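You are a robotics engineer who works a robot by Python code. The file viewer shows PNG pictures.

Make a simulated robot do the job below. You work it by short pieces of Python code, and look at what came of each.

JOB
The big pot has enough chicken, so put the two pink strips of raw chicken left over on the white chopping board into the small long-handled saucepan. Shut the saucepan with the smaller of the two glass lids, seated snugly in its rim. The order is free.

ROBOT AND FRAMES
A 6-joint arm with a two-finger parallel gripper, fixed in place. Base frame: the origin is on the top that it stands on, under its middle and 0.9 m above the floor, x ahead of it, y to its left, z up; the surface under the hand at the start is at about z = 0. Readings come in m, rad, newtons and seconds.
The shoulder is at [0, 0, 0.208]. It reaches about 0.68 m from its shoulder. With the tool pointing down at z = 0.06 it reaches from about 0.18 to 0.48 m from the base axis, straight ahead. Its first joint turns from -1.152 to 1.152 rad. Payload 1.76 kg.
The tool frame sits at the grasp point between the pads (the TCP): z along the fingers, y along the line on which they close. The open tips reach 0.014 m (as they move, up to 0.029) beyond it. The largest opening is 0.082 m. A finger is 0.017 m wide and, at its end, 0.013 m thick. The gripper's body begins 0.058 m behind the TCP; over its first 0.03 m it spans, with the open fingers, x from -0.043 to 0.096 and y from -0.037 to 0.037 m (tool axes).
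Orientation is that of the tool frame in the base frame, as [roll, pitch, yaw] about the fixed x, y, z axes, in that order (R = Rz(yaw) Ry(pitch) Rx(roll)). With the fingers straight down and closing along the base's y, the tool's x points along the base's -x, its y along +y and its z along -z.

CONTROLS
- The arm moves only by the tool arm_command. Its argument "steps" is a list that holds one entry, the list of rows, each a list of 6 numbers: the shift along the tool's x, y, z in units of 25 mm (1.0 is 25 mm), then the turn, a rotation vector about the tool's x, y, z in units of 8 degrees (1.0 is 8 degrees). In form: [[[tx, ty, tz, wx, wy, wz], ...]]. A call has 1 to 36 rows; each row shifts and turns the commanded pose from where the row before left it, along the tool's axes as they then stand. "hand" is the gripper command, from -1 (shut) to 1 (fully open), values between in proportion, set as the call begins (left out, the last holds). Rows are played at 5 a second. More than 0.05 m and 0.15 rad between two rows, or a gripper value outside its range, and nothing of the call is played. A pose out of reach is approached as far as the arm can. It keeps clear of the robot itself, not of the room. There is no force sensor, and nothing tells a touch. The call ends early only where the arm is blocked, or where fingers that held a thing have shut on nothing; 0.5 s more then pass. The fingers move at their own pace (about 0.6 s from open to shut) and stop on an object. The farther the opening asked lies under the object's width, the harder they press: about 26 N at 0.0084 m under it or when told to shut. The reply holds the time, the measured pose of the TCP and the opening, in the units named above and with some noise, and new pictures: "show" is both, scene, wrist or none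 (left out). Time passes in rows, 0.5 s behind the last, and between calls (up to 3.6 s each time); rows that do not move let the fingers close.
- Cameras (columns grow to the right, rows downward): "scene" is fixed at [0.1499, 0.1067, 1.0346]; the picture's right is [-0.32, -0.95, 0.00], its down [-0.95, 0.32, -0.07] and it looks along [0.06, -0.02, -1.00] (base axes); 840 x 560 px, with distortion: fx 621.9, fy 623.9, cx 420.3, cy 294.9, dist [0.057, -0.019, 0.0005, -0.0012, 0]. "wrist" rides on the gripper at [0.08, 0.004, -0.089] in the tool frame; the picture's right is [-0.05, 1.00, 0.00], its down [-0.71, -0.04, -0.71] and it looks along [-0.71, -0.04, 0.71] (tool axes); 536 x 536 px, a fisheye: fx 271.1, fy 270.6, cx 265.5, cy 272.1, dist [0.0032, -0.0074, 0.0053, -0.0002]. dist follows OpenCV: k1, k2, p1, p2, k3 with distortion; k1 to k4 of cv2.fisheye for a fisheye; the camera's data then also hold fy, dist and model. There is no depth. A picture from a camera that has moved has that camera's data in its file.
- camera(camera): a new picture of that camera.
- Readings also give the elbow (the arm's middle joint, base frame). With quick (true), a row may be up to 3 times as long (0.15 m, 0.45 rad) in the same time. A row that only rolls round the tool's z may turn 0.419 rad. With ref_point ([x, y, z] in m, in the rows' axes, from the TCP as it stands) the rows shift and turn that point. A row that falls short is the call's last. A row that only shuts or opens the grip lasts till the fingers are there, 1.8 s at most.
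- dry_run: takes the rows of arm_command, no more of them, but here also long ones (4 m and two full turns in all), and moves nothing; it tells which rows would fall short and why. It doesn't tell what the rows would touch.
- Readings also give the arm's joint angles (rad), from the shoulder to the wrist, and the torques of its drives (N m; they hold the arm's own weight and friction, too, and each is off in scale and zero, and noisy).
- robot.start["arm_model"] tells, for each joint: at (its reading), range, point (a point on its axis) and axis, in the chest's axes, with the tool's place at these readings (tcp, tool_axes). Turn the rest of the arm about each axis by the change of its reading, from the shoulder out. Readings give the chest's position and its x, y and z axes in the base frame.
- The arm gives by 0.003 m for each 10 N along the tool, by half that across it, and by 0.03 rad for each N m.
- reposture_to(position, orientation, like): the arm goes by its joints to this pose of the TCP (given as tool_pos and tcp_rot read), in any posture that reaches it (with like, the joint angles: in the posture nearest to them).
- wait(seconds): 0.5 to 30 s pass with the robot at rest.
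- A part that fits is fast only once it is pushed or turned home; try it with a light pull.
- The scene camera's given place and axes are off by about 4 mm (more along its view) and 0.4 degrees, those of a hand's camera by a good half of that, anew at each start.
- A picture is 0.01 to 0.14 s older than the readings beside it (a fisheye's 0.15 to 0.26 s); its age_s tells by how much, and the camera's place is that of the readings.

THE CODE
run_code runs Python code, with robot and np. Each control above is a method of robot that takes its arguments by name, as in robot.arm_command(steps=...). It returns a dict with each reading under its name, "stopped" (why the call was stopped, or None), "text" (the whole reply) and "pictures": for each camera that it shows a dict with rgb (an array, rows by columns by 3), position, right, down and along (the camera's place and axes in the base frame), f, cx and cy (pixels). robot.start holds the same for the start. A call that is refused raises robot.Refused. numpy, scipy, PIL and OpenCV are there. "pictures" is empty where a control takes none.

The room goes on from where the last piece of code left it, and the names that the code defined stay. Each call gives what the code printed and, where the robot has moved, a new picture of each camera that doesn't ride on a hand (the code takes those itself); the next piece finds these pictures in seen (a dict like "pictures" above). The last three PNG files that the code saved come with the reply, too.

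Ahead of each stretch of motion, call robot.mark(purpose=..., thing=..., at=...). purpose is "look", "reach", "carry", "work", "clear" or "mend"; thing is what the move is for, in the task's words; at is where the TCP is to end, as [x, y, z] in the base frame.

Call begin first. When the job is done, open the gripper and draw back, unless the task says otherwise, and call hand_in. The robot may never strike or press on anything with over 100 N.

Request:
begin()

```text
The code runs in /workdir/runs/start0.
t: 0.0
tool_pos: [0.2953, 0.0319, 0.2893]
tcp_rot: [-3.141, 0.002, -3.14]
grip_width: 0.0819
joint angles: [-0.108, 0.112, 0.0, 1.361, 0.002, 1.667, 0.106]
joint torques: [0.2, -5.87, 0.0, -3.99, 0.02, 0.0, -0.01]
elbow: [0.0492, 0.006, 0.4352]
chest position: [0.0004, -0.001, 0.207]
chest axes: [[1.0, 0.0, 0.0], [0.0, 1.0, 0.0], [0.0, 0.0, 1.0]]
at 0 s; pictures: scene
```

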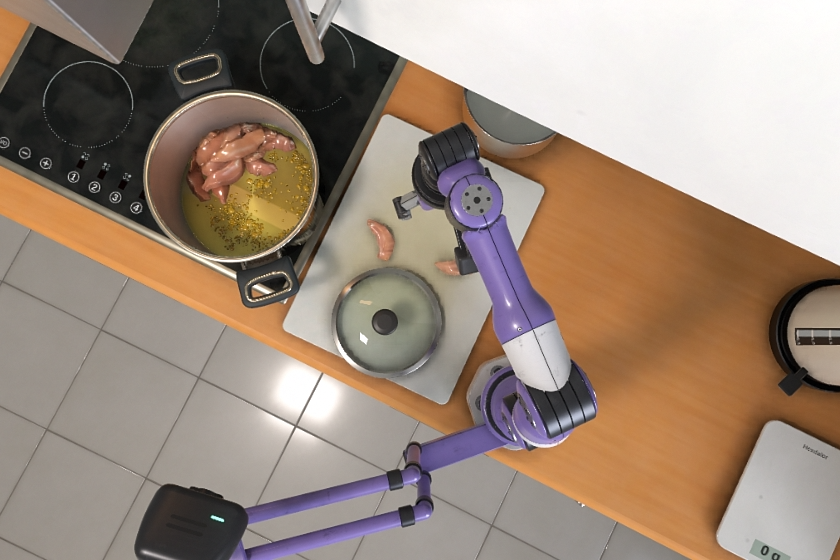

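```python
import json
from PIL import Image
def summ(d,ind=0):
    for k,v in d.items():
        if isinstance(v,dict): print(' '*ind,k); summ(v,ind+2)
        elif isinstance(v,np.ndarray) and v.size>30: print(' '*ind,k,v.shape)
        else: print(' '*ind,k,v)
summ(robot.start)
r=robot.camera(camera='wrist'); summ(r)
W0=r['pictures']['wrist']
Image.fromarray(W0['rgb']).resize((1072,1072),Image.LANCZOS).save('w.png')
S0=robot.start['pictures']['scene']
Image.fromarray(S0['rgb']).resize((1680,1120),Image.LANCZOS).save('s.png')
```

```text
stopped None
 text t: 0.0
tool_pos: [0.2953, 0.0319, 0.2893]
tcp_rot: [-3.141, 0.002, -3.14]
grip_width: 0.0819
joint angles: [-0.108, 0.112, 0.0, 1.361, 0.002, 1.667, 0.106]
joint torques: [0.2, -5.87, 0.0, -3.99, 0.02, 0.0, -0.01]
elbow: [0.0492, 0.006, 0.4352]
chest position: [0.0004, -0.001, 0.207]
chest axes: [[1.0, 0.0, 0.0], [0.0, 1.0, 0.0], [0.0, 0.0, 1.0]]
 t 0.0
 tool_pos [0.2953, 0.0319, 0.2893]
 tcp_rot [-3.141, 0.002, -3.14]
 grip_width 0.0819
 joint angles [-0.108, 0.112, 0.0, 1.361, 0.002, 1.667, 0.106]
 joint torques [0.2, -5.87, 0.0, -3.99, 0.02, 0.0, -0.01]
 elbow [0.0492, 0.006, 0.4352]
 chest position [0.0004, -0.001, 0.207]
 chest axes [[1.0, 0.0, 0.0], [0.0, 1.0, 0.0], [0.0, 0.0, 1.0]]
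 pictures
   scene
     position [0.1499 0.1067 1.0346]
     right [-0.3181 -0.9481  0.    ]
     down [-0.946   0.3174 -0.0654]
     along [ 0.062  -0.0208 -0.9979]
     f 621.9
     cx 420.3
     cy 294.9
     fy 623.9
     dist [ 0.057  -0.019   0.0005 -0.0012  0.    ]
     model radial
     age_s 0.087
     rgb (560, 840, 3)
   wrist
     position [0.215  0.0355 0.3773]
     right [ 5.370e-02  9.986e-01 -4.000e-04]
     down [ 0.7066 -0.0376  0.7066]
     along [ 0.7056 -0.0382 -0.7076]
     f 271.1
     cx 265.5
     cy 272.1
     fy 270.6
     dist [ 0.0032 -0.0074  0.0053 -0.0002]
     model fisheye
     age_s 0.214
     rgb (536, 536, 3)
 arm_model
   at [-0.10908, 0.1124, 0.0, 1.36223, 0.00262, 1.66627, 0.10629]
   range [[-1.11701, 1.11701], [-1.46608, 2.05949], [0.0, 0.0], [0.03491, 2.56563], [-1.46608, 1.46608], [-2.00713, 2.00713], [-3.00197, 3.00197]]
   point [[0.0, 0.0, -0.108], [0.0, 0.0, 0.0], [0.0077, 0.0008, 0.0687], [0.0502, 0.0055, 0.2262], [0.2437, 0.0267, 0.2699], [0.2948, 0.0321, 0.2748], [0.2948, 0.0321, 0.2138]]
   axis [[0.0, 0.0, -1.0], [-0.1088, 0.9941, 0.0], [0.0, 0.0, 0.0], [-0.1088, 0.9941, 0.0], [0.0955, 0.0104, -0.9954], [-0.1062, 0.9943, 0.0002], [0.0008, 0.0003, -1.0]]
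   slides [False, False, False, False, False, False, False]
   tcp [0.2949, 0.0322, 0.0804]
   tool_axes [[-1.0, 0.0, -0.0008], [0.0, 1.0, 0.0003], [0.0008, 0.0003, -1.0]]
 stopped None
 text taken
 taken 
 pictures
   wrist
     position [0.215  0.0355 0.3773]
     right [ 5.370e-02  9.986e-01 -4.000e-04]
     down [ 0.7066 -0.0376  0.7066]
     along [ 0.7056 -0.0382 -0.7076]
     f 271.1
     cx 265.5
     cy 272.1
     fy 270.6
     dist [ 0.0032 -0.0074  0.0053 -0.0002]
     model fisheye
     age_s 0.214
     rgb (536, 536, 3)
at 0 s; pictures: w.png, s.png
```

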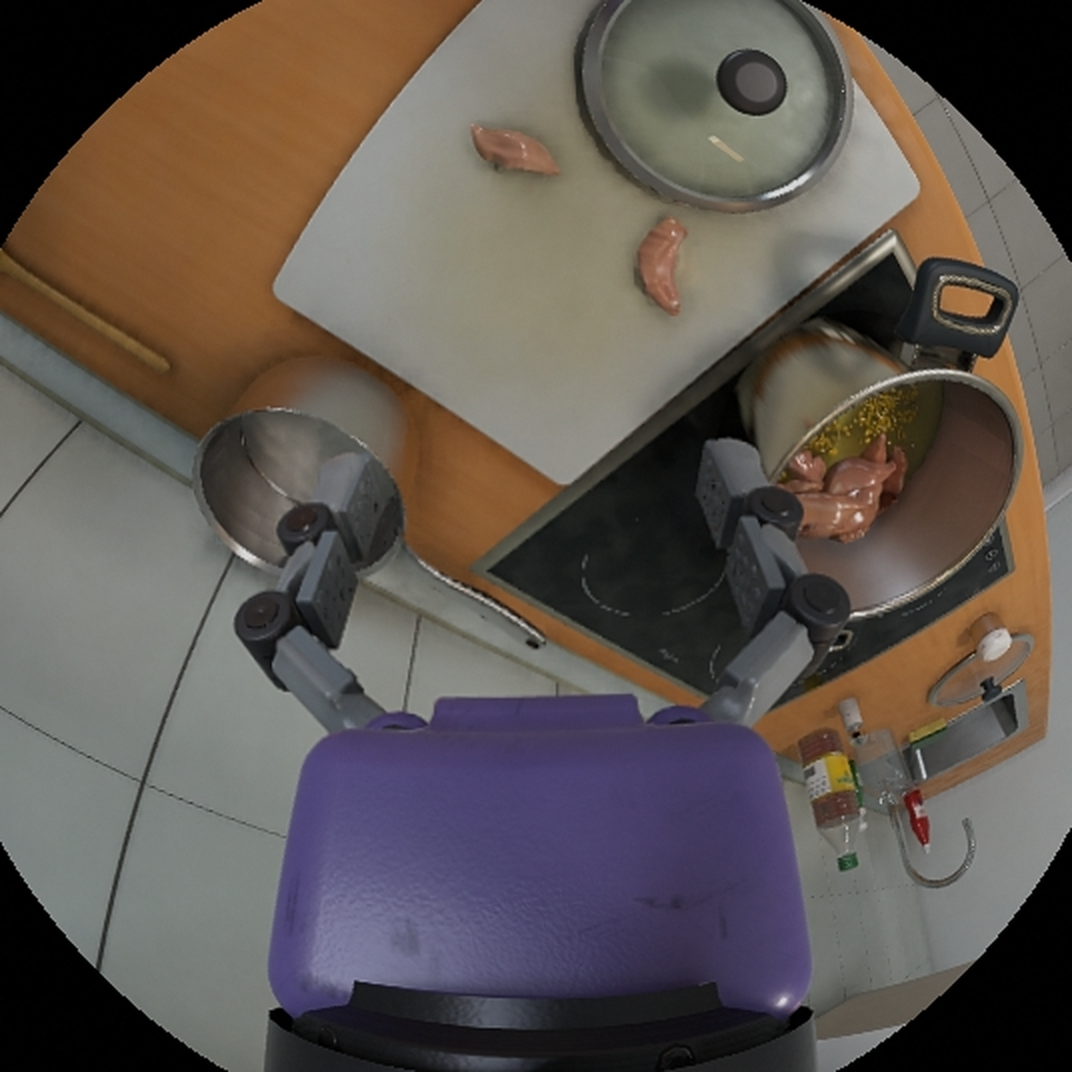

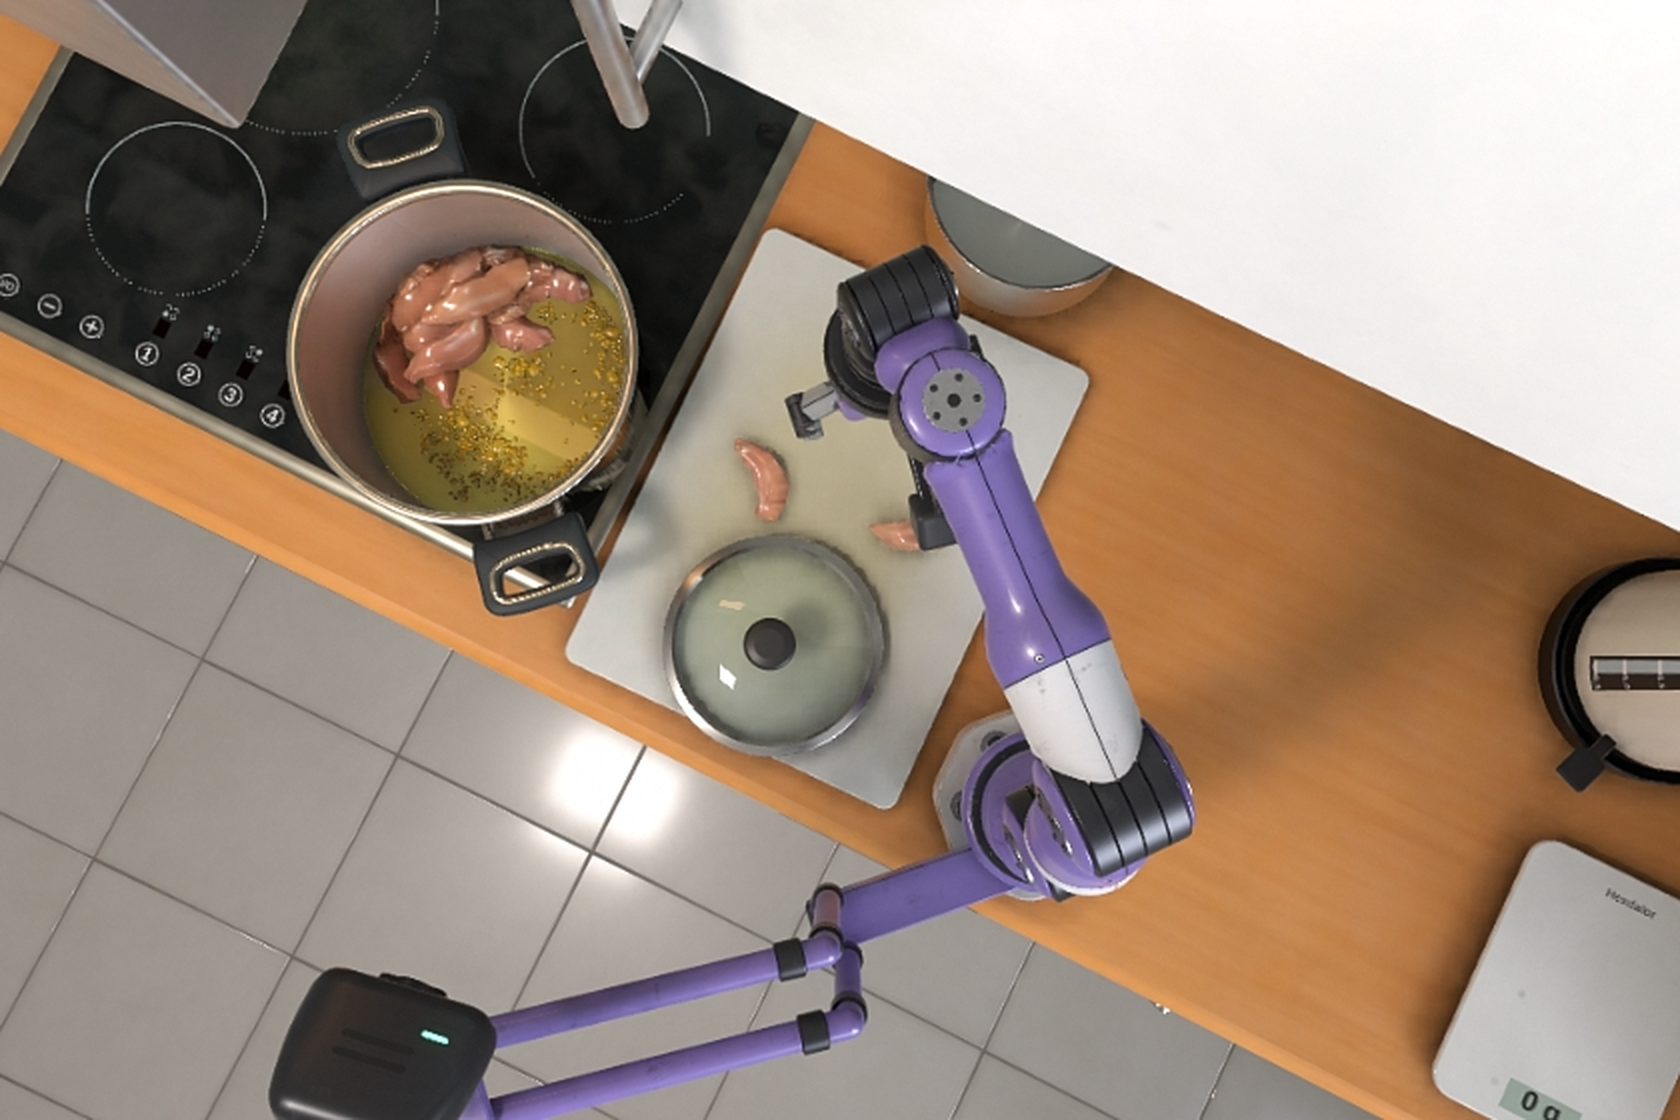

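```python
import cv2
from scipy.spatial.transform import Rotation as Rot
from scipy.optimize import least_squares
def KD(c): return np.array([[c['f'],0,c['cx']],[0,c['fy'],c['cy']],[0,0,1.]]),np.array(c['dist'],float)
def RC(c):
    M=np.array([c['right'],c['down'],c['along']],float).T
    U,_,V=np.linalg.svd(M); return U@V
def rays(c,uv):
    uv=np.array(uv,float).reshape(-1,1,2);K,D=KD(c)
    if c['model']=='fisheye':
        x=(uv[:,0,0]-K[0,2])/K[0,0];y=(uv[:,0,1]-K[1,2])/K[1,1];td=np.hypot(x,y);th=td.copy()
        for i in range(20): th=td/(1+D[0]*th**2+D[1]*th**4+D[2]*th**6+D[3]*th**8)
        d=np.c_[x/np.maximum(td,1e-9)*np.sin(th),y/np.maximum(td,1e-9)*np.sin(th),np.cos(th)]
    else:
        p=cv2.undistortPoints(uv,K,D)[:,0];d=np.c_[p,np.ones(len(p))]
    d=d@RC(c).T;return d/np.linalg.norm(d,axis=1)[:,None]
def onz(c,uv,z):
    d=rays(c,uv);o=np.array(c['position']);return o+d*((z-o[2])/d[:,2])[:,None]
def proj(c,P):
    P=np.array(P,float).reshape(-1,3);q=(P-np.array(c['position']))@RC(c);K,D=KD(c)
    if c['model']=='fisheye':
        r=np.hypot(q[:,0],q[:,1]);th=np.arctan2(r,q[:,2]);td=th*(1+D[0]*th**2+D[1]*th**4+D[2]*th**6+D[3]*th**8)
        return np.c_[K[0,0]*td*q[:,0]/r+K[0,2],K[1,1]*td*q[:,1]/r+K[1,2]]
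    return cv2.projectPoints(q.reshape(-1,1,3),np.zeros(3),np.zeros(3),K,D)[0][:,0]
def tri(obs):
    A=np.zeros((3,3));b=np.zeros(3)
    for c,uv in obs:
        d=rays(c,[uv])[0];M=np.eye(3)-np.outer(d,d);A+=M;b+=M@np.array(c['position'])
    p=np.linalg.solve(A,b)
    return p,[np.round(proj(c,p)[0]-uv,1) for c,uv in obs]
def crop(c,x0,y0,x1,y1,s,fn,pts=None,grid=True):
    im=cv2.resize(np.ascontiguousarray(c['rgb'][y0:y1,x0:x1]),None,fx=s,fy=s,interpolation=cv2.INTER_CUBIC)
    if grid:
        for x in range((x0+9)//10*10,x1,10):
            X=int((x-x0+.5)*s);cv2.line(im,(X,0),(X,8),(0,255,255),1)
            if x%20==0: cv2.putText(im,str(x),(X-12,20),0,.4,(0,255,255),1)
        for y in range((y0+9)//10*10,y1,10):
            Y=int((y-y0+.5)*s);cv2.line(im,(0,Y),(8,Y),(0,255,255),1)
            if y%20==0: cv2.putText(im,str(y),(10,Y+4),0,.4,(0,255,255),1)
    if pts is not None:
        for u,v in pts: cv2.circle(im,(int((u-x0+.5)*s),int((v-y0+.5)*s)),1,(0,255,0),-1)
    Image.fromarray(im).save(fn)
np.set_printoptions(precision=4,suppress=True)
h=lambda u,v:((u+.5)/2-.5,(v+.5)/2-.5)
print('knob',tri([(S0,h(769,643)),(W0,h(754,82))]))
print('board corner',tri([(S0,h(1088,374)),(W0,h(274,292))]))
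print('board corner',tri([(S0,h(770,228)),(W0,h(563,486))]))
print('board corner',tri([(S0,h(566,656)),(W0,h(920,190))]))
print('strip tip',tri([(S0,h(738,440)),(W0,h(677,313))]))
print('strip tip',tri([(S0,h(771,520)),(W0,h(673,219))]))
print('strip2 tip',tri([(S0,h(871,527)),(W0,h(558,172))]))
crop(W0,80,160,290,340,5,'a.png');crop(S0,440,70,580,180,7,'b.png');crop(S0,320,200,480,390,6,'c.png')
```

```text
knob (array([0.1878, 0.1519, 0.0744]), [array([0.5, 0.5]), array([0.3, 0.9])])
board corner (array([ 0.3234, -0.1782, -0.0302]), [array([0.7, 0.9]), array([0.6, 1. ])])
board corner (array([ 0.5262,  0.0458, -0.0087]), [array([-0.8,  0.5]), array([-0.9,  0.2])])
board corner (array([0.2333, 0.3159, 0.011 ]), [array([0.2, 0.5]), array([-0. ,  0.6])])
strip tip (array([0.3552, 0.129 , 0.0132]), [array([-0.6,  2.3]), array([-1.6,  2.1])])
strip tip (array([0.2836, 0.1222, 0.0195]), [array([0.2, 1.4]), array([-0.4,  1.7])])
strip2 tip (array([0.2481, 0.0482, 0.0606]), [array([0.4, 1.2]), array([0.2, 1.7])])
at 0 s; pictures: a.png, b.png, c.png
```

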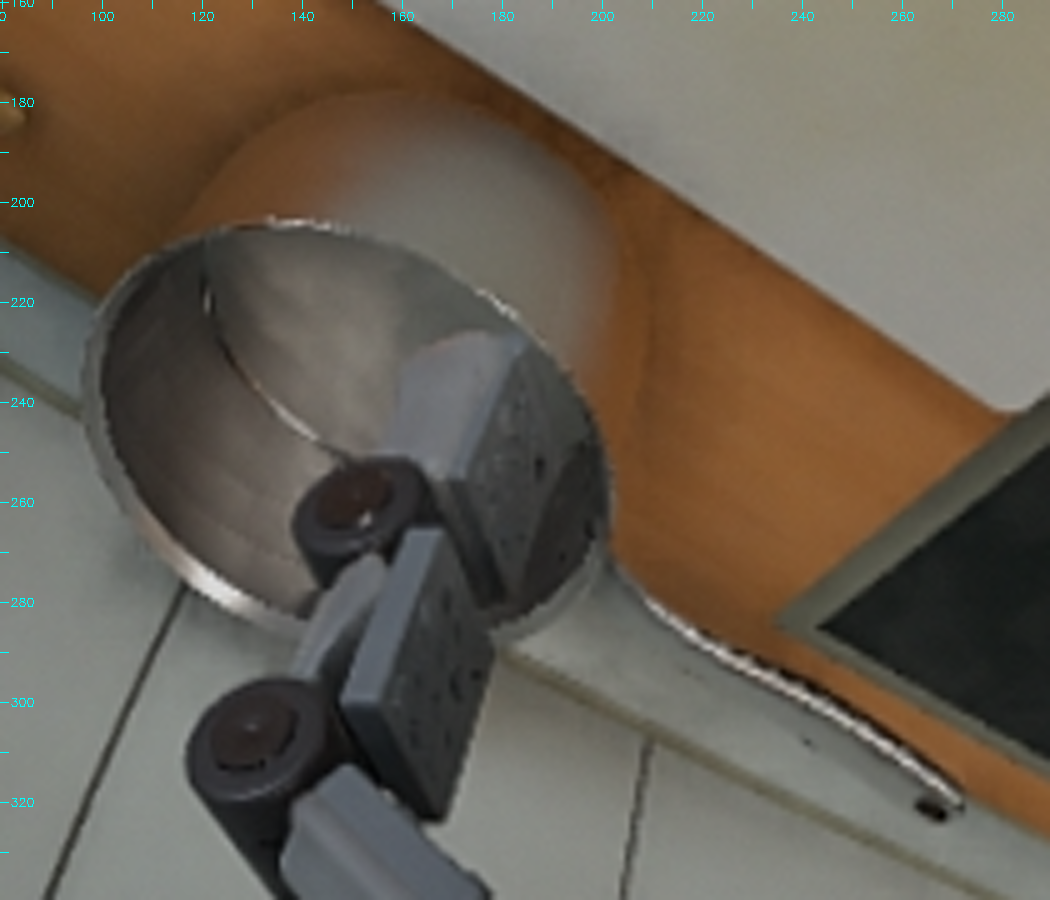

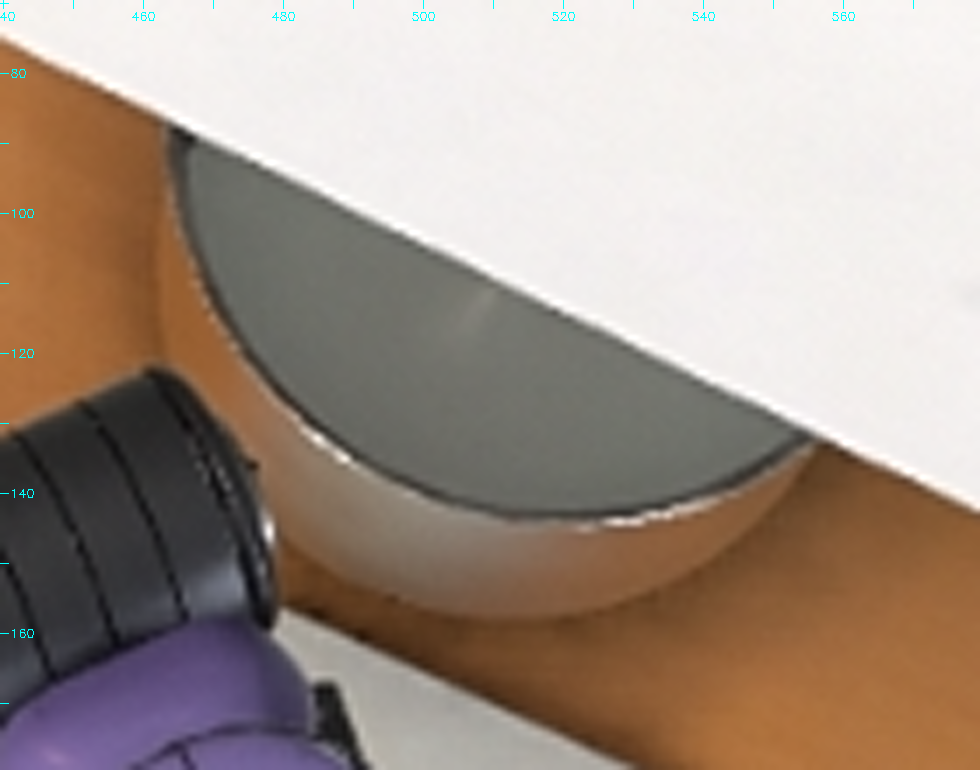

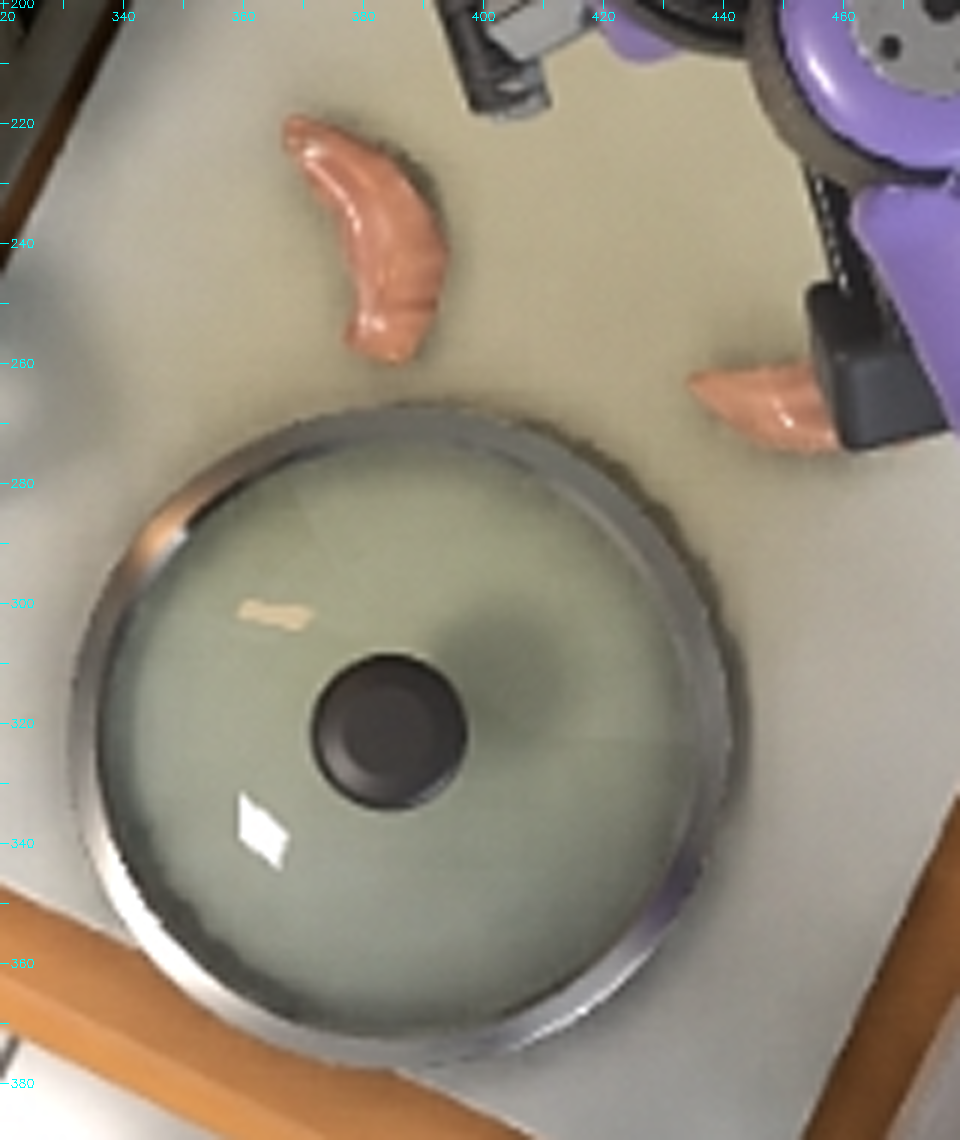

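```python
def circ(p,n=200):
    t=np.linspace(0,2*np.pi,n,endpoint=False);return np.c_[p[0]+p[3]*np.cos(t),p[1]+p[3]*np.sin(t),np.full(n,p[2])]
def cres(c,uv,p):
    P=onz(c,uv,p[2]);d=P[:,:2]-p[:2];r=np.linalg.norm(d,axis=1);n=d/r[:,None]
    Q=np.c_[p[:2]+n*p[3],np.full(len(n),p[2])];T=Q+1e-4*np.c_[-n[:,1],n[:,0],np.zeros(len(n))]
    q=proj(c,Q);t=proj(c,T)-q;t/=np.linalg.norm(t,axis=1)[:,None];e=np.array(uv)-q
    return e[:,0]*t[:,1]-e[:,1]*t[:,0]
def fitc(obs,p0,z=None):
    def f(p):
        p=p.copy()
        if z is not None:p[2]=z
        return np.concatenate([cres(c,uv,p) for c,uv in obs])
    s=least_squares(f,np.array(p0,float),x_scale=.001,diff_step=1e-4);x=s.x
    if z is not None:x[2]=z
    return x,np.sqrt(np.mean(s.fun**2))
def un(pts,x0,y0,s): return (np.array(pts,float)+.5)/s-.5+[x0,y0]
rw=un([(290,216),(200,231),(130,270),(92,330),(81,400),(95,475),(140,548),(200,600),(280,637),(520,635),(612,510),(604,440),(565,360),(500,293),(420,246),(350,224)],80,160,5)
rs=un([(164,140),(176,230),(213,320),(270,400),(340,461),(430,505),(530,525),(630,526),(730,497),(810,450)],440,70,7)
print(fitc([(W0,rw),(S0,rs)],[.45,-.12,.09,.085]))
for z in (.06,.07,.08,.09,.1,.11,.12): print(fitc([(W0,rw)],[.45,-.12,.09,.085],z),fitc([(S0,rs)],[.45,-.12,.09,.085],z))
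ls=un([(400,402),(250,440),(130,545),(70,730),(105,885),(200,1000),(400,1068),(560,1030),(680,915),(733,730),(700,590),(600,470)],320,200,6)
for z in (.01,.02,.03):print('lid',fitc([(S0,ls)],[.19,.15,.02,.09],z))
for z in (0,.005,.01,.02):
    print(z,onz(S0,[h(1088,374),h(770,228),h(566,656),h(890,808)],z),onz(W0,[h(274,292),h(563,486),h(920,190)],z))
for z in (.4,.5,.6,.7): print('cab',z,onz(S0,[h(812,118),h(1678,525)],z))
crop(W0,270,0,440,170,6,'a.png');crop(W0,440,290,536,400,9,'b.png');crop(S0,260,0,440,100,6,'c.png')
```

```text
(array([ 0.4733, -0.1723,  0.0651,  0.0953]), np.float64(0.7909495753715519))
(array([ 0.4774, -0.1758,  0.06  ,  0.0971]), np.float64(0.8781323497427715)) (array([ 0.4721, -0.1703,  0.06  ,  0.092 ]), np.float64(0.14922416577558395))
(array([ 0.4692, -0.1692,  0.07  ,  0.0941]), np.float64(0.8781322447233423)) (array([ 0.4688, -0.1675,  0.07  ,  0.091 ]), np.float64(0.149224165722451))
(array([ 0.4609, -0.1625,  0.08  ,  0.091 ]), np.float64(0.8781321326320254)) (array([ 0.4655, -0.1646,  0.08  ,  0.0901]), np.float64(0.1492241657222634))
(array([ 0.4526, -0.1558,  0.09  ,  0.0879]), np.float64(0.8781320128374757)) (array([ 0.4622, -0.1618,  0.09  ,  0.0892]), np.float64(0.1492241657244251))
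(array([ 0.4444, -0.1492,  0.1   ,  0.0849]), np.float64(0.8781318842217812)) (array([ 0.4588, -0.1589,  0.1   ,  0.0882]), np.float64(0.14922416573318567))
(array([ 0.4361, -0.1425,  0.11  ,  0.0818]), np.float64(0.8781317460781937)) (array([ 0.4555, -0.1561,  0.11  ,  0.0873]), np.float64(0.1492241657967827))
(array([ 0.4278, -0.1359,  0.12  ,  0.0788]), np.float64(0.8781315978249026)) (array([ 0.4522, -0.1532,  0.12  ,  0.0863]), np.float64(0.14922416573209152))
lid (array([0.1892, 0.152 , 0.01  , 0.0909]), np.float64(0.1490798180991789))
lid (array([0.1888, 0.1516, 0.02  , 0.09  ]), np.float64(0.14907981812579718))
lid (array([0.1884, 0.1512, 0.03  , 0.0891]), np.float64(0.14907981803875958))
0 [[ 0.3203 -0.1695  0.    ]
 [ 0.5235  0.0447  0.    ]
 [ 0.2351  0.3183  0.    ]
 [ 0.0318  0.1039  0.    ]] [[ 0.3136 -0.1629  0.    ]
 [ 0.5187  0.0471  0.    ]
 [ 0.233   0.3243  0.    ]]
0.005 [[ 0.3195 -0.1681  0.005 ]
 [ 0.5217  0.045   0.005 ]
 [ 0.2347  0.3172  0.005 ]
 [ 0.0324  0.1039  0.005 ]] [[ 0.3123 -0.1603  0.005 ]
 [ 0.5147  0.047   0.005 ]
 [ 0.2327  0.3204  0.005 ]]
0.01 [[ 0.3187 -0.1668  0.01  ]
 [ 0.5199  0.0453  0.01  ]
 [ 0.2343  0.3162  0.01  ]
 [ 0.0329  0.1039  0.01  ]] [[ 0.311  -0.1577  0.01  ]
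 [ 0.5107  0.0468  0.01  ]
 [ 0.2325  0.3166  0.01  ]]
0.02 [[ 0.3171 -0.1641  0.02  ]
 [ 0.5163  0.0459  0.02  ]
 [ 0.2335  0.3142  0.02  ]
 [ 0.0341  0.1039  0.02  ]] [[ 0.3084 -0.1524  0.02  ]
 [ 0.5026  0.0465  0.02  ]
 [ 0.232   0.3089  0.02  ]]
cab 0.4 [[ 0.4269  0.0296  0.4   ]
 [ 0.0865 -0.3165  0.4   ]]
cab 0.5 [[ 0.3833  0.0418  0.5   ]
 [ 0.0965 -0.2498  0.5   ]]
cab 0.6 [[ 0.3396  0.0539  0.6   ]
 [ 0.1065 -0.1831  0.6   ]]
cab 0.7 [[ 0.296   0.0661  0.7   ]
 [ 0.1165 -0.1164  0.7   ]]
at 0 s; pictures: a.png, b.png, c.png
```

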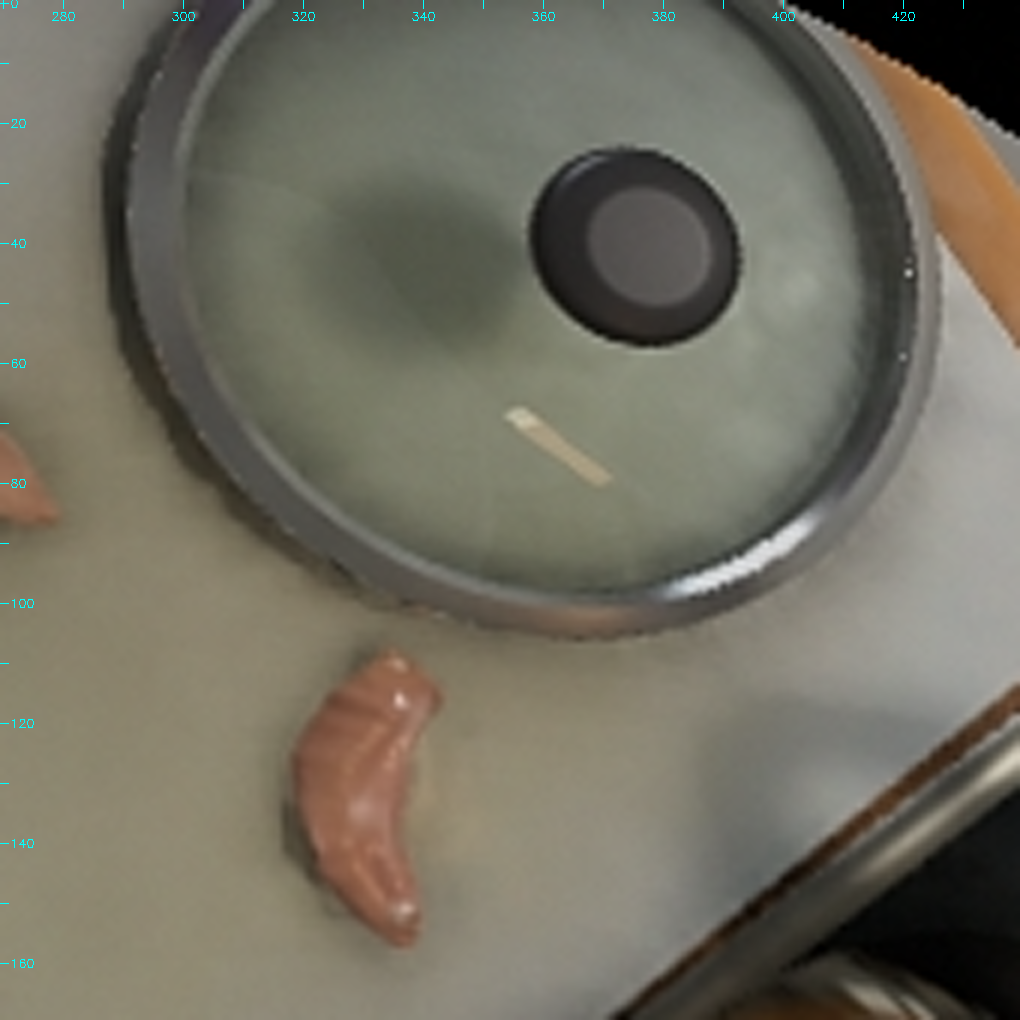

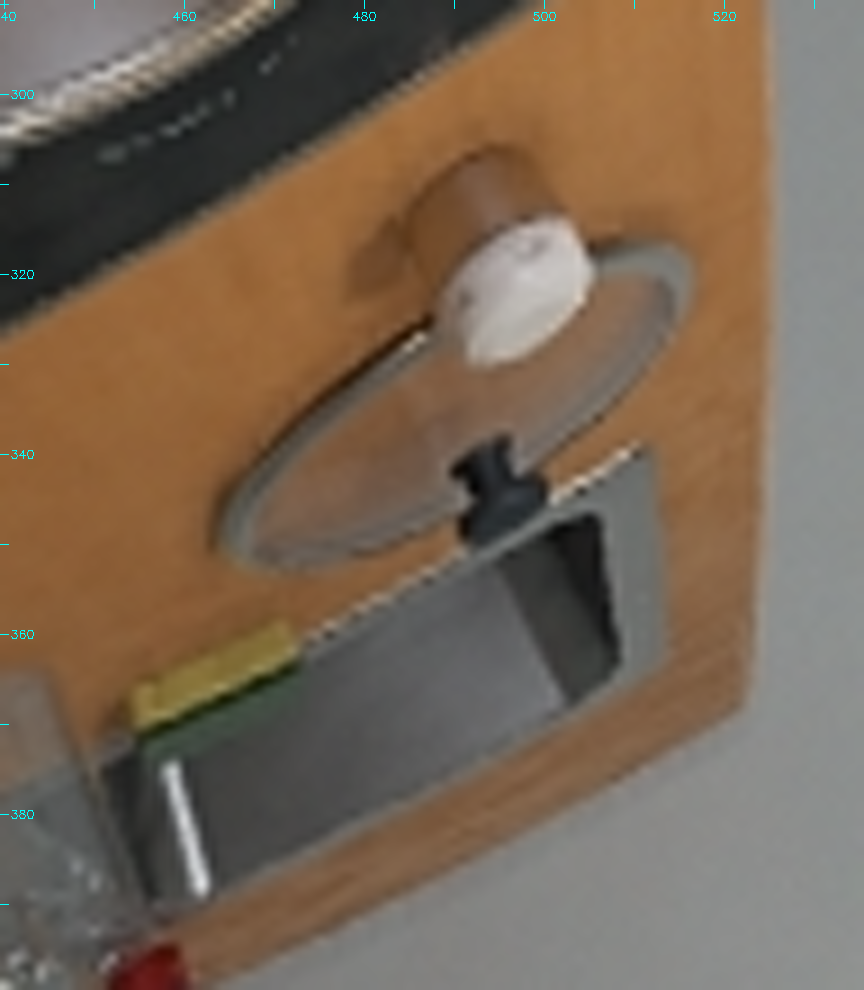

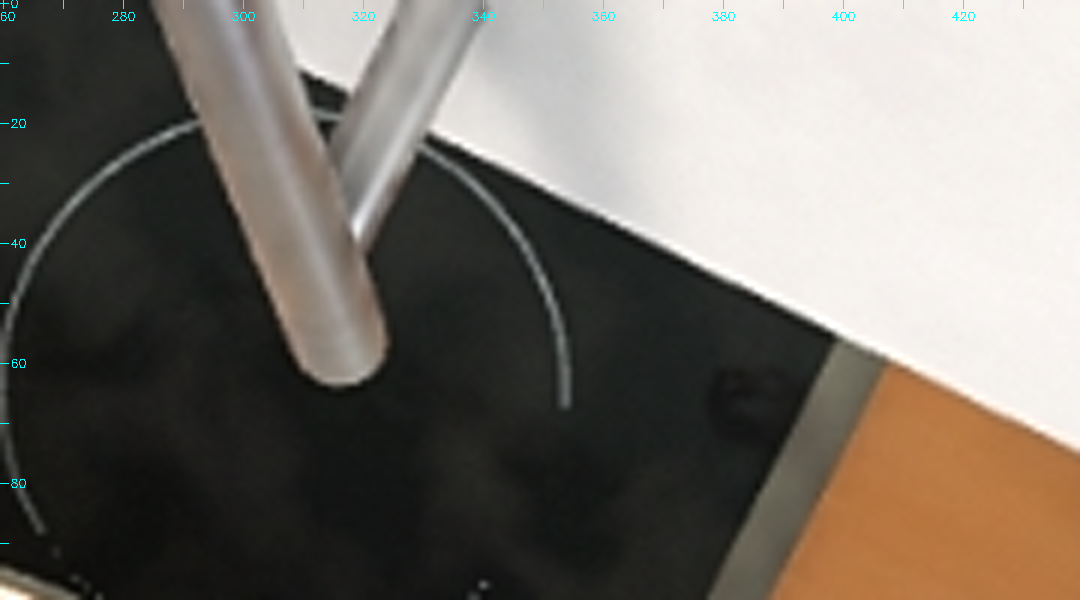

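```python
fl=un([(218,535),(260,440),(350,370),(420,325),(650,240),(692,280),(660,360),(560,440),(400,545),(290,570)],440,290,9)
print('far lid',fitc([(W0,fl)],[.9,.9,.01,.13],.012))
e=onz(S0,[h(0,428),h(1405,1118)],0);t=e[1]-e[0];t/=np.linalg.norm(t);nW=np.array([-t[1],t[0],0]);print('n',nW,e@nW)
print('wall foot',onz(W0,[h(0,312),h(190,440),h(640,680)],0)@nW)
for uv in [h(105,960),h(250,1040),h(830,1010),h(965,968),h(830,1040),h(900,1020)]:
    d=rays(W0,[uv])[0];print(uv,d,d@nW, W0['position']+d*(0.58-W0['position']@nW)/(d@nW))
ps=[h(465,180),h(288,350),h(460,525),h(638,350),h(340,228),h(588,478)]
pw=[h(935,370),h(1023,450),h(980,560),h(870,617),h(810,432),h(860,392)]
print('pot',fitc([(S0,ps),(W0,pw)],[.45,.3,.17,.12]))
print('pot handle',onz(S0,[h(598,580),h(500,615),h(578,512)],.16))
AM=robot.start['arm_model'];CH=np.array([0,0,.208])
def fk(q,pts=False):
    R=np.eye(3);t=np.zeros(3);P=[]
    for i in range(7):
        a=np.array(AM['axis'][i]);p=np.array(AM['point'][i]);P.append(R@p+t+CH)
        if np.linalg.norm(a)<.5: continue
        Ri=Rot.from_rotvec(a/np.linalg.norm(a)*(q[i]-AM['at'][i])).as_matrix()
        t=t+R@(p-Ri@p);R=R@Ri
    o=(R@np.array(AM['tcp'])+t+CH,R@np.array(AM['tool_axes']).T)
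    return o+(np.array(P),) if pts else o
IDX=[0,1,3,4,5,6];RG=np.array(AM['range'])
def ik(p,R,q0=None):
    q0=np.array(AM['at'] if q0 is None else q0,float)
    def f(x):
        q=q0.copy();q[IDX]=x;a,b=fk(q);return np.r_[a-p,.2*Rot.from_matrix(b@R.T).as_rotvec()]
    s=least_squares(f,np.clip(q0[IDX],RG[IDX,0]+1e-4,RG[IDX,1]-1e-4),bounds=(RG[IDX,0],RG[IDX,1]));q=q0.copy();q[IDX]=s.x
    return q,np.linalg.norm(s.fun)
RD=np.diag([-1.,1,-1])
def ori(yaw,tilt=0): # degrees; tilt>0: fingers point outward (along yaw)
    return Rot.from_euler('z',yaw,degrees=True).as_matrix()@Rot.from_euler('y',-tilt,degrees=True).as_matrix()@RD
for tl in (0,10,15,20,25):
    for p,y in (([.188,.151,.075],38.8),([.188,.151,.17],38.8),([.463,-.163,.145],-19.4),([.463,-.163,.19],-19.4)):
        q,e=ik(np.array(p),ori(y,tl));print(tl,p,q,round(e,4),fk(q,1)[2][5])
```

```text
far lid (array([0.9655, 0.8466, 0.012 , 0.1252]), np.float64(0.6125408457635778))
n [ 0.714  -0.7001  0.    ] [-0.0881 -0.0881]
wall foot [0.5123 0.5194 0.5105]
(52.25, 479.75) [ 0.7269 -0.6768  0.1163] 0.9928816871136739 [ 0.5454 -0.2722  0.4302]
(124.75, 519.75) [ 0.861  -0.475   0.1819] 0.9473075426277022 [ 0.6252 -0.1908  0.464 ]
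(414.75, 504.75) [0.901  0.4118 0.1364] 0.3550502672686898 [1.3604 0.5589 0.5507]
(482.25, 483.75) [0.7883 0.6008 0.1328] 0.14224279494377112 [2.7163 1.9418 0.7985]
(414.75, 519.75) [0.8953 0.4039 0.1879] 0.35646336756237024 [1.3486 0.5469 0.6152]
(449.75, 509.75) [0.8444 0.5032 0.184 ] 0.25060195629585136 [1.7357 0.9417 0.7087]
pot (array([0.4615, 0.2961, 0.1214, 0.1293]), np.float64(1.2734369558796572))
pot handle [[0.2655 0.2482 0.16  ]
 [0.2639 0.3204 0.16  ]
 [0.3156 0.2468 0.16  ]]
0 [0.188, 0.151, 0.075] [-0.6767  0.1185  0.      2.2665 -0.      0.7567 -0.0006] 0.0 [0.1881 0.151  0.2694]
0 [0.188, 0.151, 0.17] [-0.6767 -0.0987  0.      2.0735 -0.0001  1.1669 -0.0006] 0.0 [0.1881 0.151  0.3644]
0 [0.463, -0.163, 0.145] [ 0.3385  1.1963  0.      0.2061 -0.0006  1.6752  0.0006] 0.0186 [ 0.439  -0.1546  0.3354]
0 [0.463, -0.163, 0.19] [ 0.3385  1.1075  0.      0.2061 -0.0005  1.73    0.0005] 0.0286 [ 0.4266 -0.1502  0.3762]
10 [0.188, 0.151, 0.075] [-0.6765  0.0003  0.      2.4249 -0.0002  0.542  -0.0007] 0.0 [0.1618 0.1298 0.2665]
10 [0.188, 0.151, 0.17] [-0.6765 -0.2437  0.      2.2219 -0.0003  0.989  -0.0006] 0.0 [0.1618 0.1298 0.3615]
10 [0.463, -0.163, 0.145] [ 0.3385  1.0034  0.      0.5643 -0.0002  1.3995  0.0001] 0.0 [ 0.4312 -0.1519  0.3365]
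10 [0.463, -0.163, 0.19] [ 0.3385  1.0997  0.      0.2061 -0.0003  1.6454  0.0002] 0.0046 [ 0.4254 -0.1498  0.3797]
15 [0.188, 0.151, 0.075] [-0.6765 -0.0519  0.      2.5029 -0.0002  0.4289 -0.0007] 0.0 [0.1489 0.1195 0.2628]
15 [0.188, 0.151, 0.17] [-0.6764 -0.315   0.      2.2967 -0.0004  0.8983 -0.0006] 0.0 [0.1489 0.1195 0.3578]
15 [0.463, -0.163, 0.145] [ 0.3385  0.8532  0.      0.8485 -0.      1.1782  0.    ] 0.0 [ 0.4156 -0.1464  0.3328]
15 [0.463, -0.163, 0.19] [ 0.3385  0.8794  0.      0.6221 -0.0001  1.3784  0.0001] 0.0 [ 0.4156 -0.1464  0.3778]
20 [0.188, 0.151, 0.075] [-0.6764 -0.0893  0.      2.5656 -0.0003  0.3242 -0.0008] 0.0023 [0.1386 0.1112 0.2587]
20 [0.188, 0.151, 0.17] [-0.6763 -0.3852  0.      2.3719 -0.0005  0.806  -0.0006] 0.0 [0.1363 0.1093 0.3527]
20 [0.463, -0.163, 0.145] [ 0.3385  0.7526  0.      1.0432 -0.      0.9969 -0.    ] 0.0 [ 0.4003 -0.141   0.3277]
20 [0.463, -0.163, 0.19] [ 0.3385  0.7412  0.      0.8827 -0.      1.1687 -0.    ] 0.0 [ 0.4003 -0.141   0.3727]
25 [0.188, 0.151, 0.075] [-0.6762 -0.085   0.      2.5656 -0.0005  0.2747 -0.0009] 0.0144 [0.1388 0.1113 0.2579]
25 [0.188, 0.151, 0.17] [-0.6762 -0.4539  0.      2.4472 -0.0006  0.7121 -0.0006] 0.0 [0.124  0.0995 0.3462]
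25 [0.463, -0.163, 0.145] [ 0.3385  0.6743  0.      1.2013  0.      0.8297 -0.    ] 0.0 [ 0.3855 -0.1358  0.3212]
25 [0.463, -0.163, 0.19] [ 0.3385  0.644   0.      1.0702  0.      0.9912 -0.    ] 0.0 [ 0.3855 -0.1358  0.3662]
at 0 s; pictures: none, as the robot has not moved
```

```python
def strip_mask(c,uv,rad=45):
    im=cv2.GaussianBlur(c['rgb'],(3,3),0).astype(float);m=((im[...,0]/(im[...,1]+1))>1.24).astype(np.uint8)
    yy,xx=np.mgrid[:m.shape[0],:m.shape[1]];m[np.hypot(xx-uv[0],yy-uv[1])>rad]=0
    m=cv2.morphologyEx(m,cv2.MORPH_CLOSE,np.ones((3,3),np.uint8))
    cs,_=cv2.findContours(m,cv2.RETR_EXTERNAL,cv2.CHAIN_APPROX_NONE)
    return max(cs,key=lambda k:cv2.pointPolygonTest(k,(float(uv[0]),float(uv[1])),True))[:,0]
def strip_geo(c,uv,z,rad=45):
    k=strip_mask(c,uv,rad);P=onz(c,k,z)[:,:2];M=cv2.moments((P*1000).astype(np.float32))
    ce=np.array([M['m10'],M['m01']])/M['m00']/1000;a=.5*np.arctan2(2*M['mu11'],M['mu20']-M['mu02'])
    u=np.array([np.cos(a),np.sin(a)]);v=np.array([-u[1],u[0]]);s=(P-ce)@u;w=(P-ce)@v;mid=np.abs(s)<.0085
    return ce,round(np.degrees(a),1),np.array([s.min(),s.max(),w[mid].min(),w[mid].max()])
for z in (.008,.015,.022):
    print(z,'A',strip_geo(W0,(329,132),z),strip_geo(S0,(385,240),z));print('   B',strip_geo(W0,(256,75),z))
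from scipy.interpolate import CubicSpline,PchipInterpolator
from scipy.spatial.transform import Slerp
def pose(r): return np.array(r['tool_pos']),Rot.from_euler('xyz',r['tcp_rot']).as_matrix()
CMD=list(pose(robot.start))
def to_rows(poses):
    p,R=CMD;rows=[]
    for p1,R1 in poses:
        rows.append([float(x) for x in np.r_[R.T@(p1-p)/.025,Rot.from_matrix(R.T@R1).as_rotvec(degrees=True)/8]]);p,R=p1,R1
    return rows
def bez(ctrl,R1,n,rot=(0,1)):
    # Bezier path from the commanded pose; eased in arc length; the turn takes place over the share `rot` of it
    from math import comb
    C=np.array([CMD[0]]+[np.array(c,float) for c in ctrl]);k=len(C)-1;t=np.linspace(0,1,400)
    B=sum(comb(k,i)*(t**i*(1-t)**(k-i))[:,None]*C[i] for i in range(k+1))
    L=np.r_[0,np.cumsum(np.linalg.norm(np.diff(B,axis=0),axis=1))]+t*1e-9;L/=L[-1]
    sl=Slerp([0,1],Rot.from_matrix([CMD[1],R1]));out=[]
    for i in range(1,n+1):
        s=(1-np.cos(np.pi*i/n))/2;f=np.clip((s-rot[0])/(rot[1]-rot[0]),0,1);f=.5*f+.5*(3*f*f-2*f**3)
        out.append((np.array([np.interp(s,L,B[:,j]) for j in range(3)]),sl(f).as_matrix()))
    return out
def check(poses,verbose=False):
    rows=np.array(to_rows(poses));print('max step',np.linalg.norm(rows[:,:3],axis=1).max()*.025,np.radians(np.linalg.norm(rows[:,3:],axis=1).max()*8))
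    if verbose:
        q=None
        for p,R in poses:
            q,e=ik(p,R,q);print(p,q,round(e,4),fk(q,1)[2][5])
    print(robot.dry_run(steps=[rows.tolist()])['text'])
def hand_of(w): return float(np.clip(2*w/.082-1,-1,1))
def go(poses,w=None,show='wrist'):
    kw={} if w is None else {'hand':hand_of(w)}
    r=robot.arm_command(steps=[to_rows(poses)],show=show,**kw);CMD[:]=poses[-1]
    p,R=pose(r);print(r['text']);print('stopped',r['stopped'],'err',p-CMD[0],Rot.from_matrix(R@CMD[1].T).as_rotvec(degrees=True));return r
def savew(c,fn='w.png'): Image.fromarray(c['rgb']).resize((1072,1072),Image.LANCZOS).save(fn)
```

```text
0.008 A (array([0.3172, 0.1189]), np.float64(2.6), array([-0.0339,  0.0383, -0.0161,  0.0093])) (array([0.3215, 0.1155]), np.float64(1.5), array([-0.0352,  0.0384, -0.0173,  0.0102]))
   B (array([0.2351, 0.0231]), np.float64(63.8), array([-0.0284,  0.0307, -0.0119,  0.0121]))
0.015 A (array([0.3153, 0.1173]), np.float64(2.6), array([-0.0332,  0.0375, -0.0158,  0.0092])) (array([0.3203, 0.1155]), np.float64(1.5), array([-0.035 ,  0.0381, -0.0172,  0.0102]))
   B (array([0.2348, 0.0234]), np.float64(63.8), array([-0.0278,  0.0301, -0.0117,  0.0119]))
0.022 A (array([0.3134, 0.1157]), np.float64(2.6), array([-0.0326,  0.0368, -0.0155,  0.009 ])) (array([0.3191, 0.1154]), np.float64(1.5), array([-0.0347,  0.0378, -0.0171,  0.0101]))
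   B (array([0.2344, 0.0236]), np.float64(63.8), array([-0.0273,  0.0295, -0.0114,  0.0117]))
at 0 s; pictures: none, as the robot has not moved
```

```python
P=bez([[.316,.1145,.22],[.316,.1145,.085]],ori(2),11);check(P)
robot.mark(purpose='reach',thing='first pink strip of raw chicken',at=[.316,.1145,.033])
r=go(P,.052)
W1=robot.camera(camera='wrist')['pictures']['wrist'];savew(W1);r1=r
```

```text
max step 0.03260441589357892 0.005913990613209722
every row is in reach
t: 2.6
tool_pos: [0.3167, 0.1175, 0.0839]
tcp_rot: [3.136, -0.001, -3.109]
grip_width: 0.0515
joint angles: [-0.344, 0.44, 0.0, 1.763, -0.009, 0.941, 0.318]
joint torques: [-0.03, -7.93, 0.1, -3.26, -0.02, 0.03, 0.03]
elbow: [0.1122, 0.0422, 0.4059]
joints allow a turn about the tool's z of: [2.618, -3.316]
chest position: [0.0004, -0.001, 0.207]
chest axes: [[1.0, 0.0, 0.0], [0.0, 1.0, 0.0], [0.0, 0.0, 1.0]]
stopped None err [ 0.0007  0.003  -0.0011] [ 0.3183  0.0681 -0.1327]
at 3 s; pictures: scene, w.png
```

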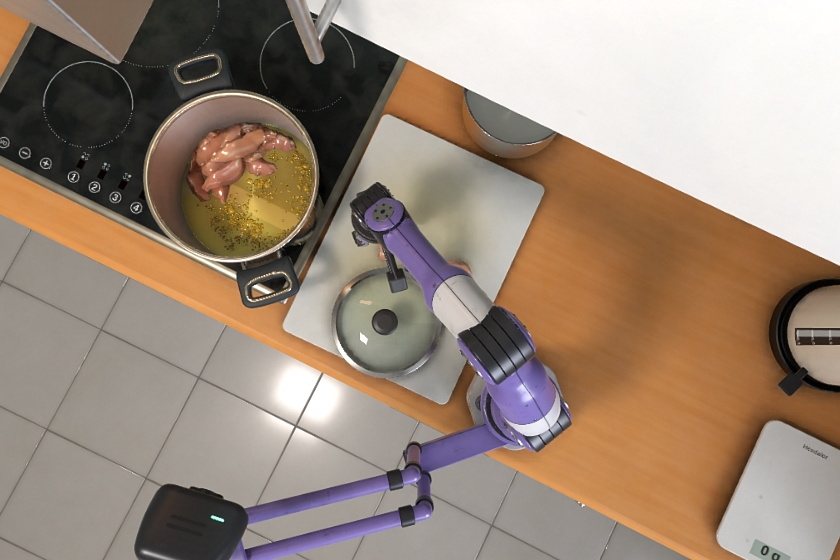

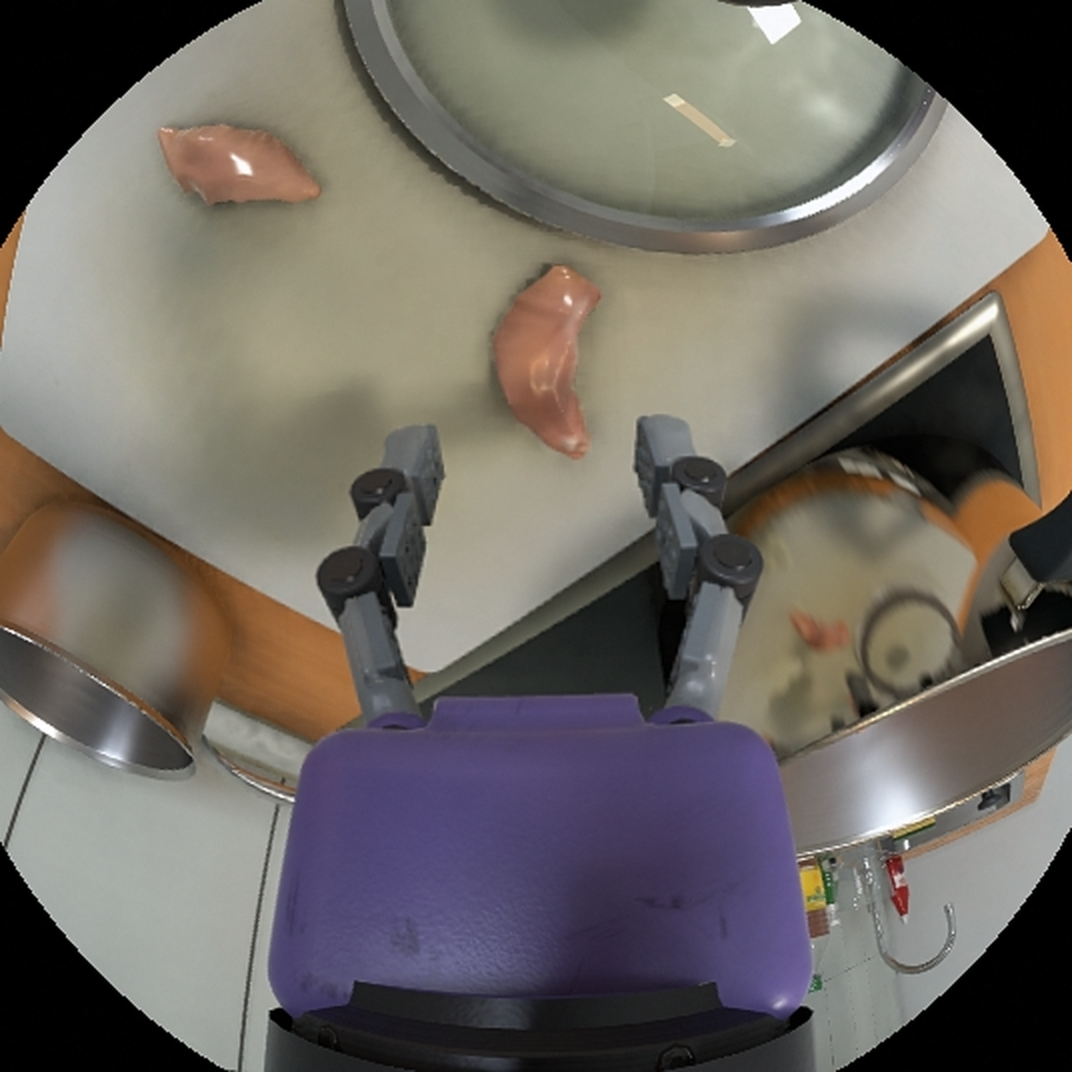

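```python
S1=seen['scene']
print(W1['position'],r1['pictures']['wrist']['position'])
for n,a,b in [('A far tip',(675,313),(578,458)),('A near tip',(671,217),(560,265)),('A corner',(686,232),(600,292)),('B tip',(559,172),(320,190)),('B tip2',(472,124),(161,128))]:
    print(n,tri([(W0,h(*a)),(W1,h(*b))]))
for z in (0,.005,.01,.015,.02):
    print(z,'A',strip_geo(W0,(329,132),z),strip_geo(W1,(270,180),z,70));print('   B',strip_geo(W0,(256,75),z),strip_geo(W1,(118,82),z,60))
crop(W1,0,230,170,410,6,'a.png');crop(W1,170,115,370,345,5,'b.png');crop(W0,120,110,320,270,6,'c.png')
```

```text
[0.2356 0.1157 0.1719] [0.2356 0.1157 0.1719]
A far tip (array([0.3545, 0.1315, 0.0065]), [array([0.1, 0.1]), array([-0.2, -0.1])])
A near tip (array([0.2822, 0.1247, 0.0038]), [array([-0.2, -0.4]), array([0.5, 0.9])])
A corner (array([ 0.2954,  0.1392, -0.0095]), [array([-0.3, -0.3]), array([0.6, 0.7])])
B tip (array([ 0.2515,  0.0511, -0.0001]), [array([-0. , -0.5]), array([0.1, 1. ])])
B tip2 (array([ 0.2146, -0.0021,  0.    ]), [array([ 0. , -0.1]), array([-0. ,  0.2])])
0 A (array([0.3195, 0.1207]), np.float64(2.6), array([-0.0346,  0.0391, -0.0164,  0.0095])) (array([0.3192, 0.12  ]), np.float64(2.0), array([-0.0367,  0.0398, -0.0175,  0.01  ]))
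   B (array([0.2356, 0.0229]), np.float64(63.8), array([-0.029 ,  0.0313, -0.0122,  0.0124])) (array([0.2353, 0.0226]), np.float64(63.3), array([-0.0313,  0.0325, -0.0142,  0.0126]))
0.005 A (array([0.3181, 0.1196]), np.float64(2.6), array([-0.0342,  0.0386, -0.0162,  0.0094])) (array([0.3168, 0.1199]), np.float64(2.0), array([-0.0356,  0.0386, -0.017 ,  0.0097]))
   B (array([0.2353, 0.023 ]), np.float64(63.8), array([-0.0286,  0.0309, -0.012 ,  0.0122])) (array([0.2353, 0.0253]), np.float64(63.3), array([-0.0304,  0.0315, -0.0138,  0.0122]))
0.01 A (array([0.3167, 0.1184]), np.float64(2.6), array([-0.0337,  0.0381, -0.016 ,  0.0093])) (array([0.3144, 0.1198]), np.float64(2.0), array([-0.0345,  0.0375, -0.0165,  0.0094]))
   B (array([0.235 , 0.0232]), np.float64(63.8), array([-0.0282,  0.0305, -0.0118,  0.0121])) (array([0.2354, 0.028 ]), np.float64(63.3), array([-0.0295,  0.0306, -0.0134,  0.0118]))
0.015 A (array([0.3153, 0.1173]), np.float64(2.6), array([-0.0332,  0.0375, -0.0158,  0.0092])) (array([0.3119, 0.1196]), np.float64(2.0), array([-0.0335,  0.0363, -0.016 ,  0.0091]))
   B (array([0.2348, 0.0234]), np.float64(63.8), array([-0.0278,  0.0301, -0.0117,  0.0119])) (array([0.2354, 0.0308]), np.float64(63.3), array([-0.0285,  0.0296, -0.0129,  0.0115]))
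0.02 A (array([0.3139, 0.1162]), np.float64(2.6), array([-0.0328,  0.037 , -0.0156,  0.009 ])) (array([0.3095, 0.1195]), np.float64(2.0), array([-0.0324,  0.0352, -0.0155,  0.0088]))
   B (array([0.2345, 0.0235]), np.float64(63.8), array([-0.0274,  0.0297, -0.0115,  0.0117])) (array([0.2354, 0.0335]), np.float64(63.3), array([-0.0276,  0.0287, -0.0125,  0.0111]))
at 3 s; pictures: a.png, b.png, c.png
```

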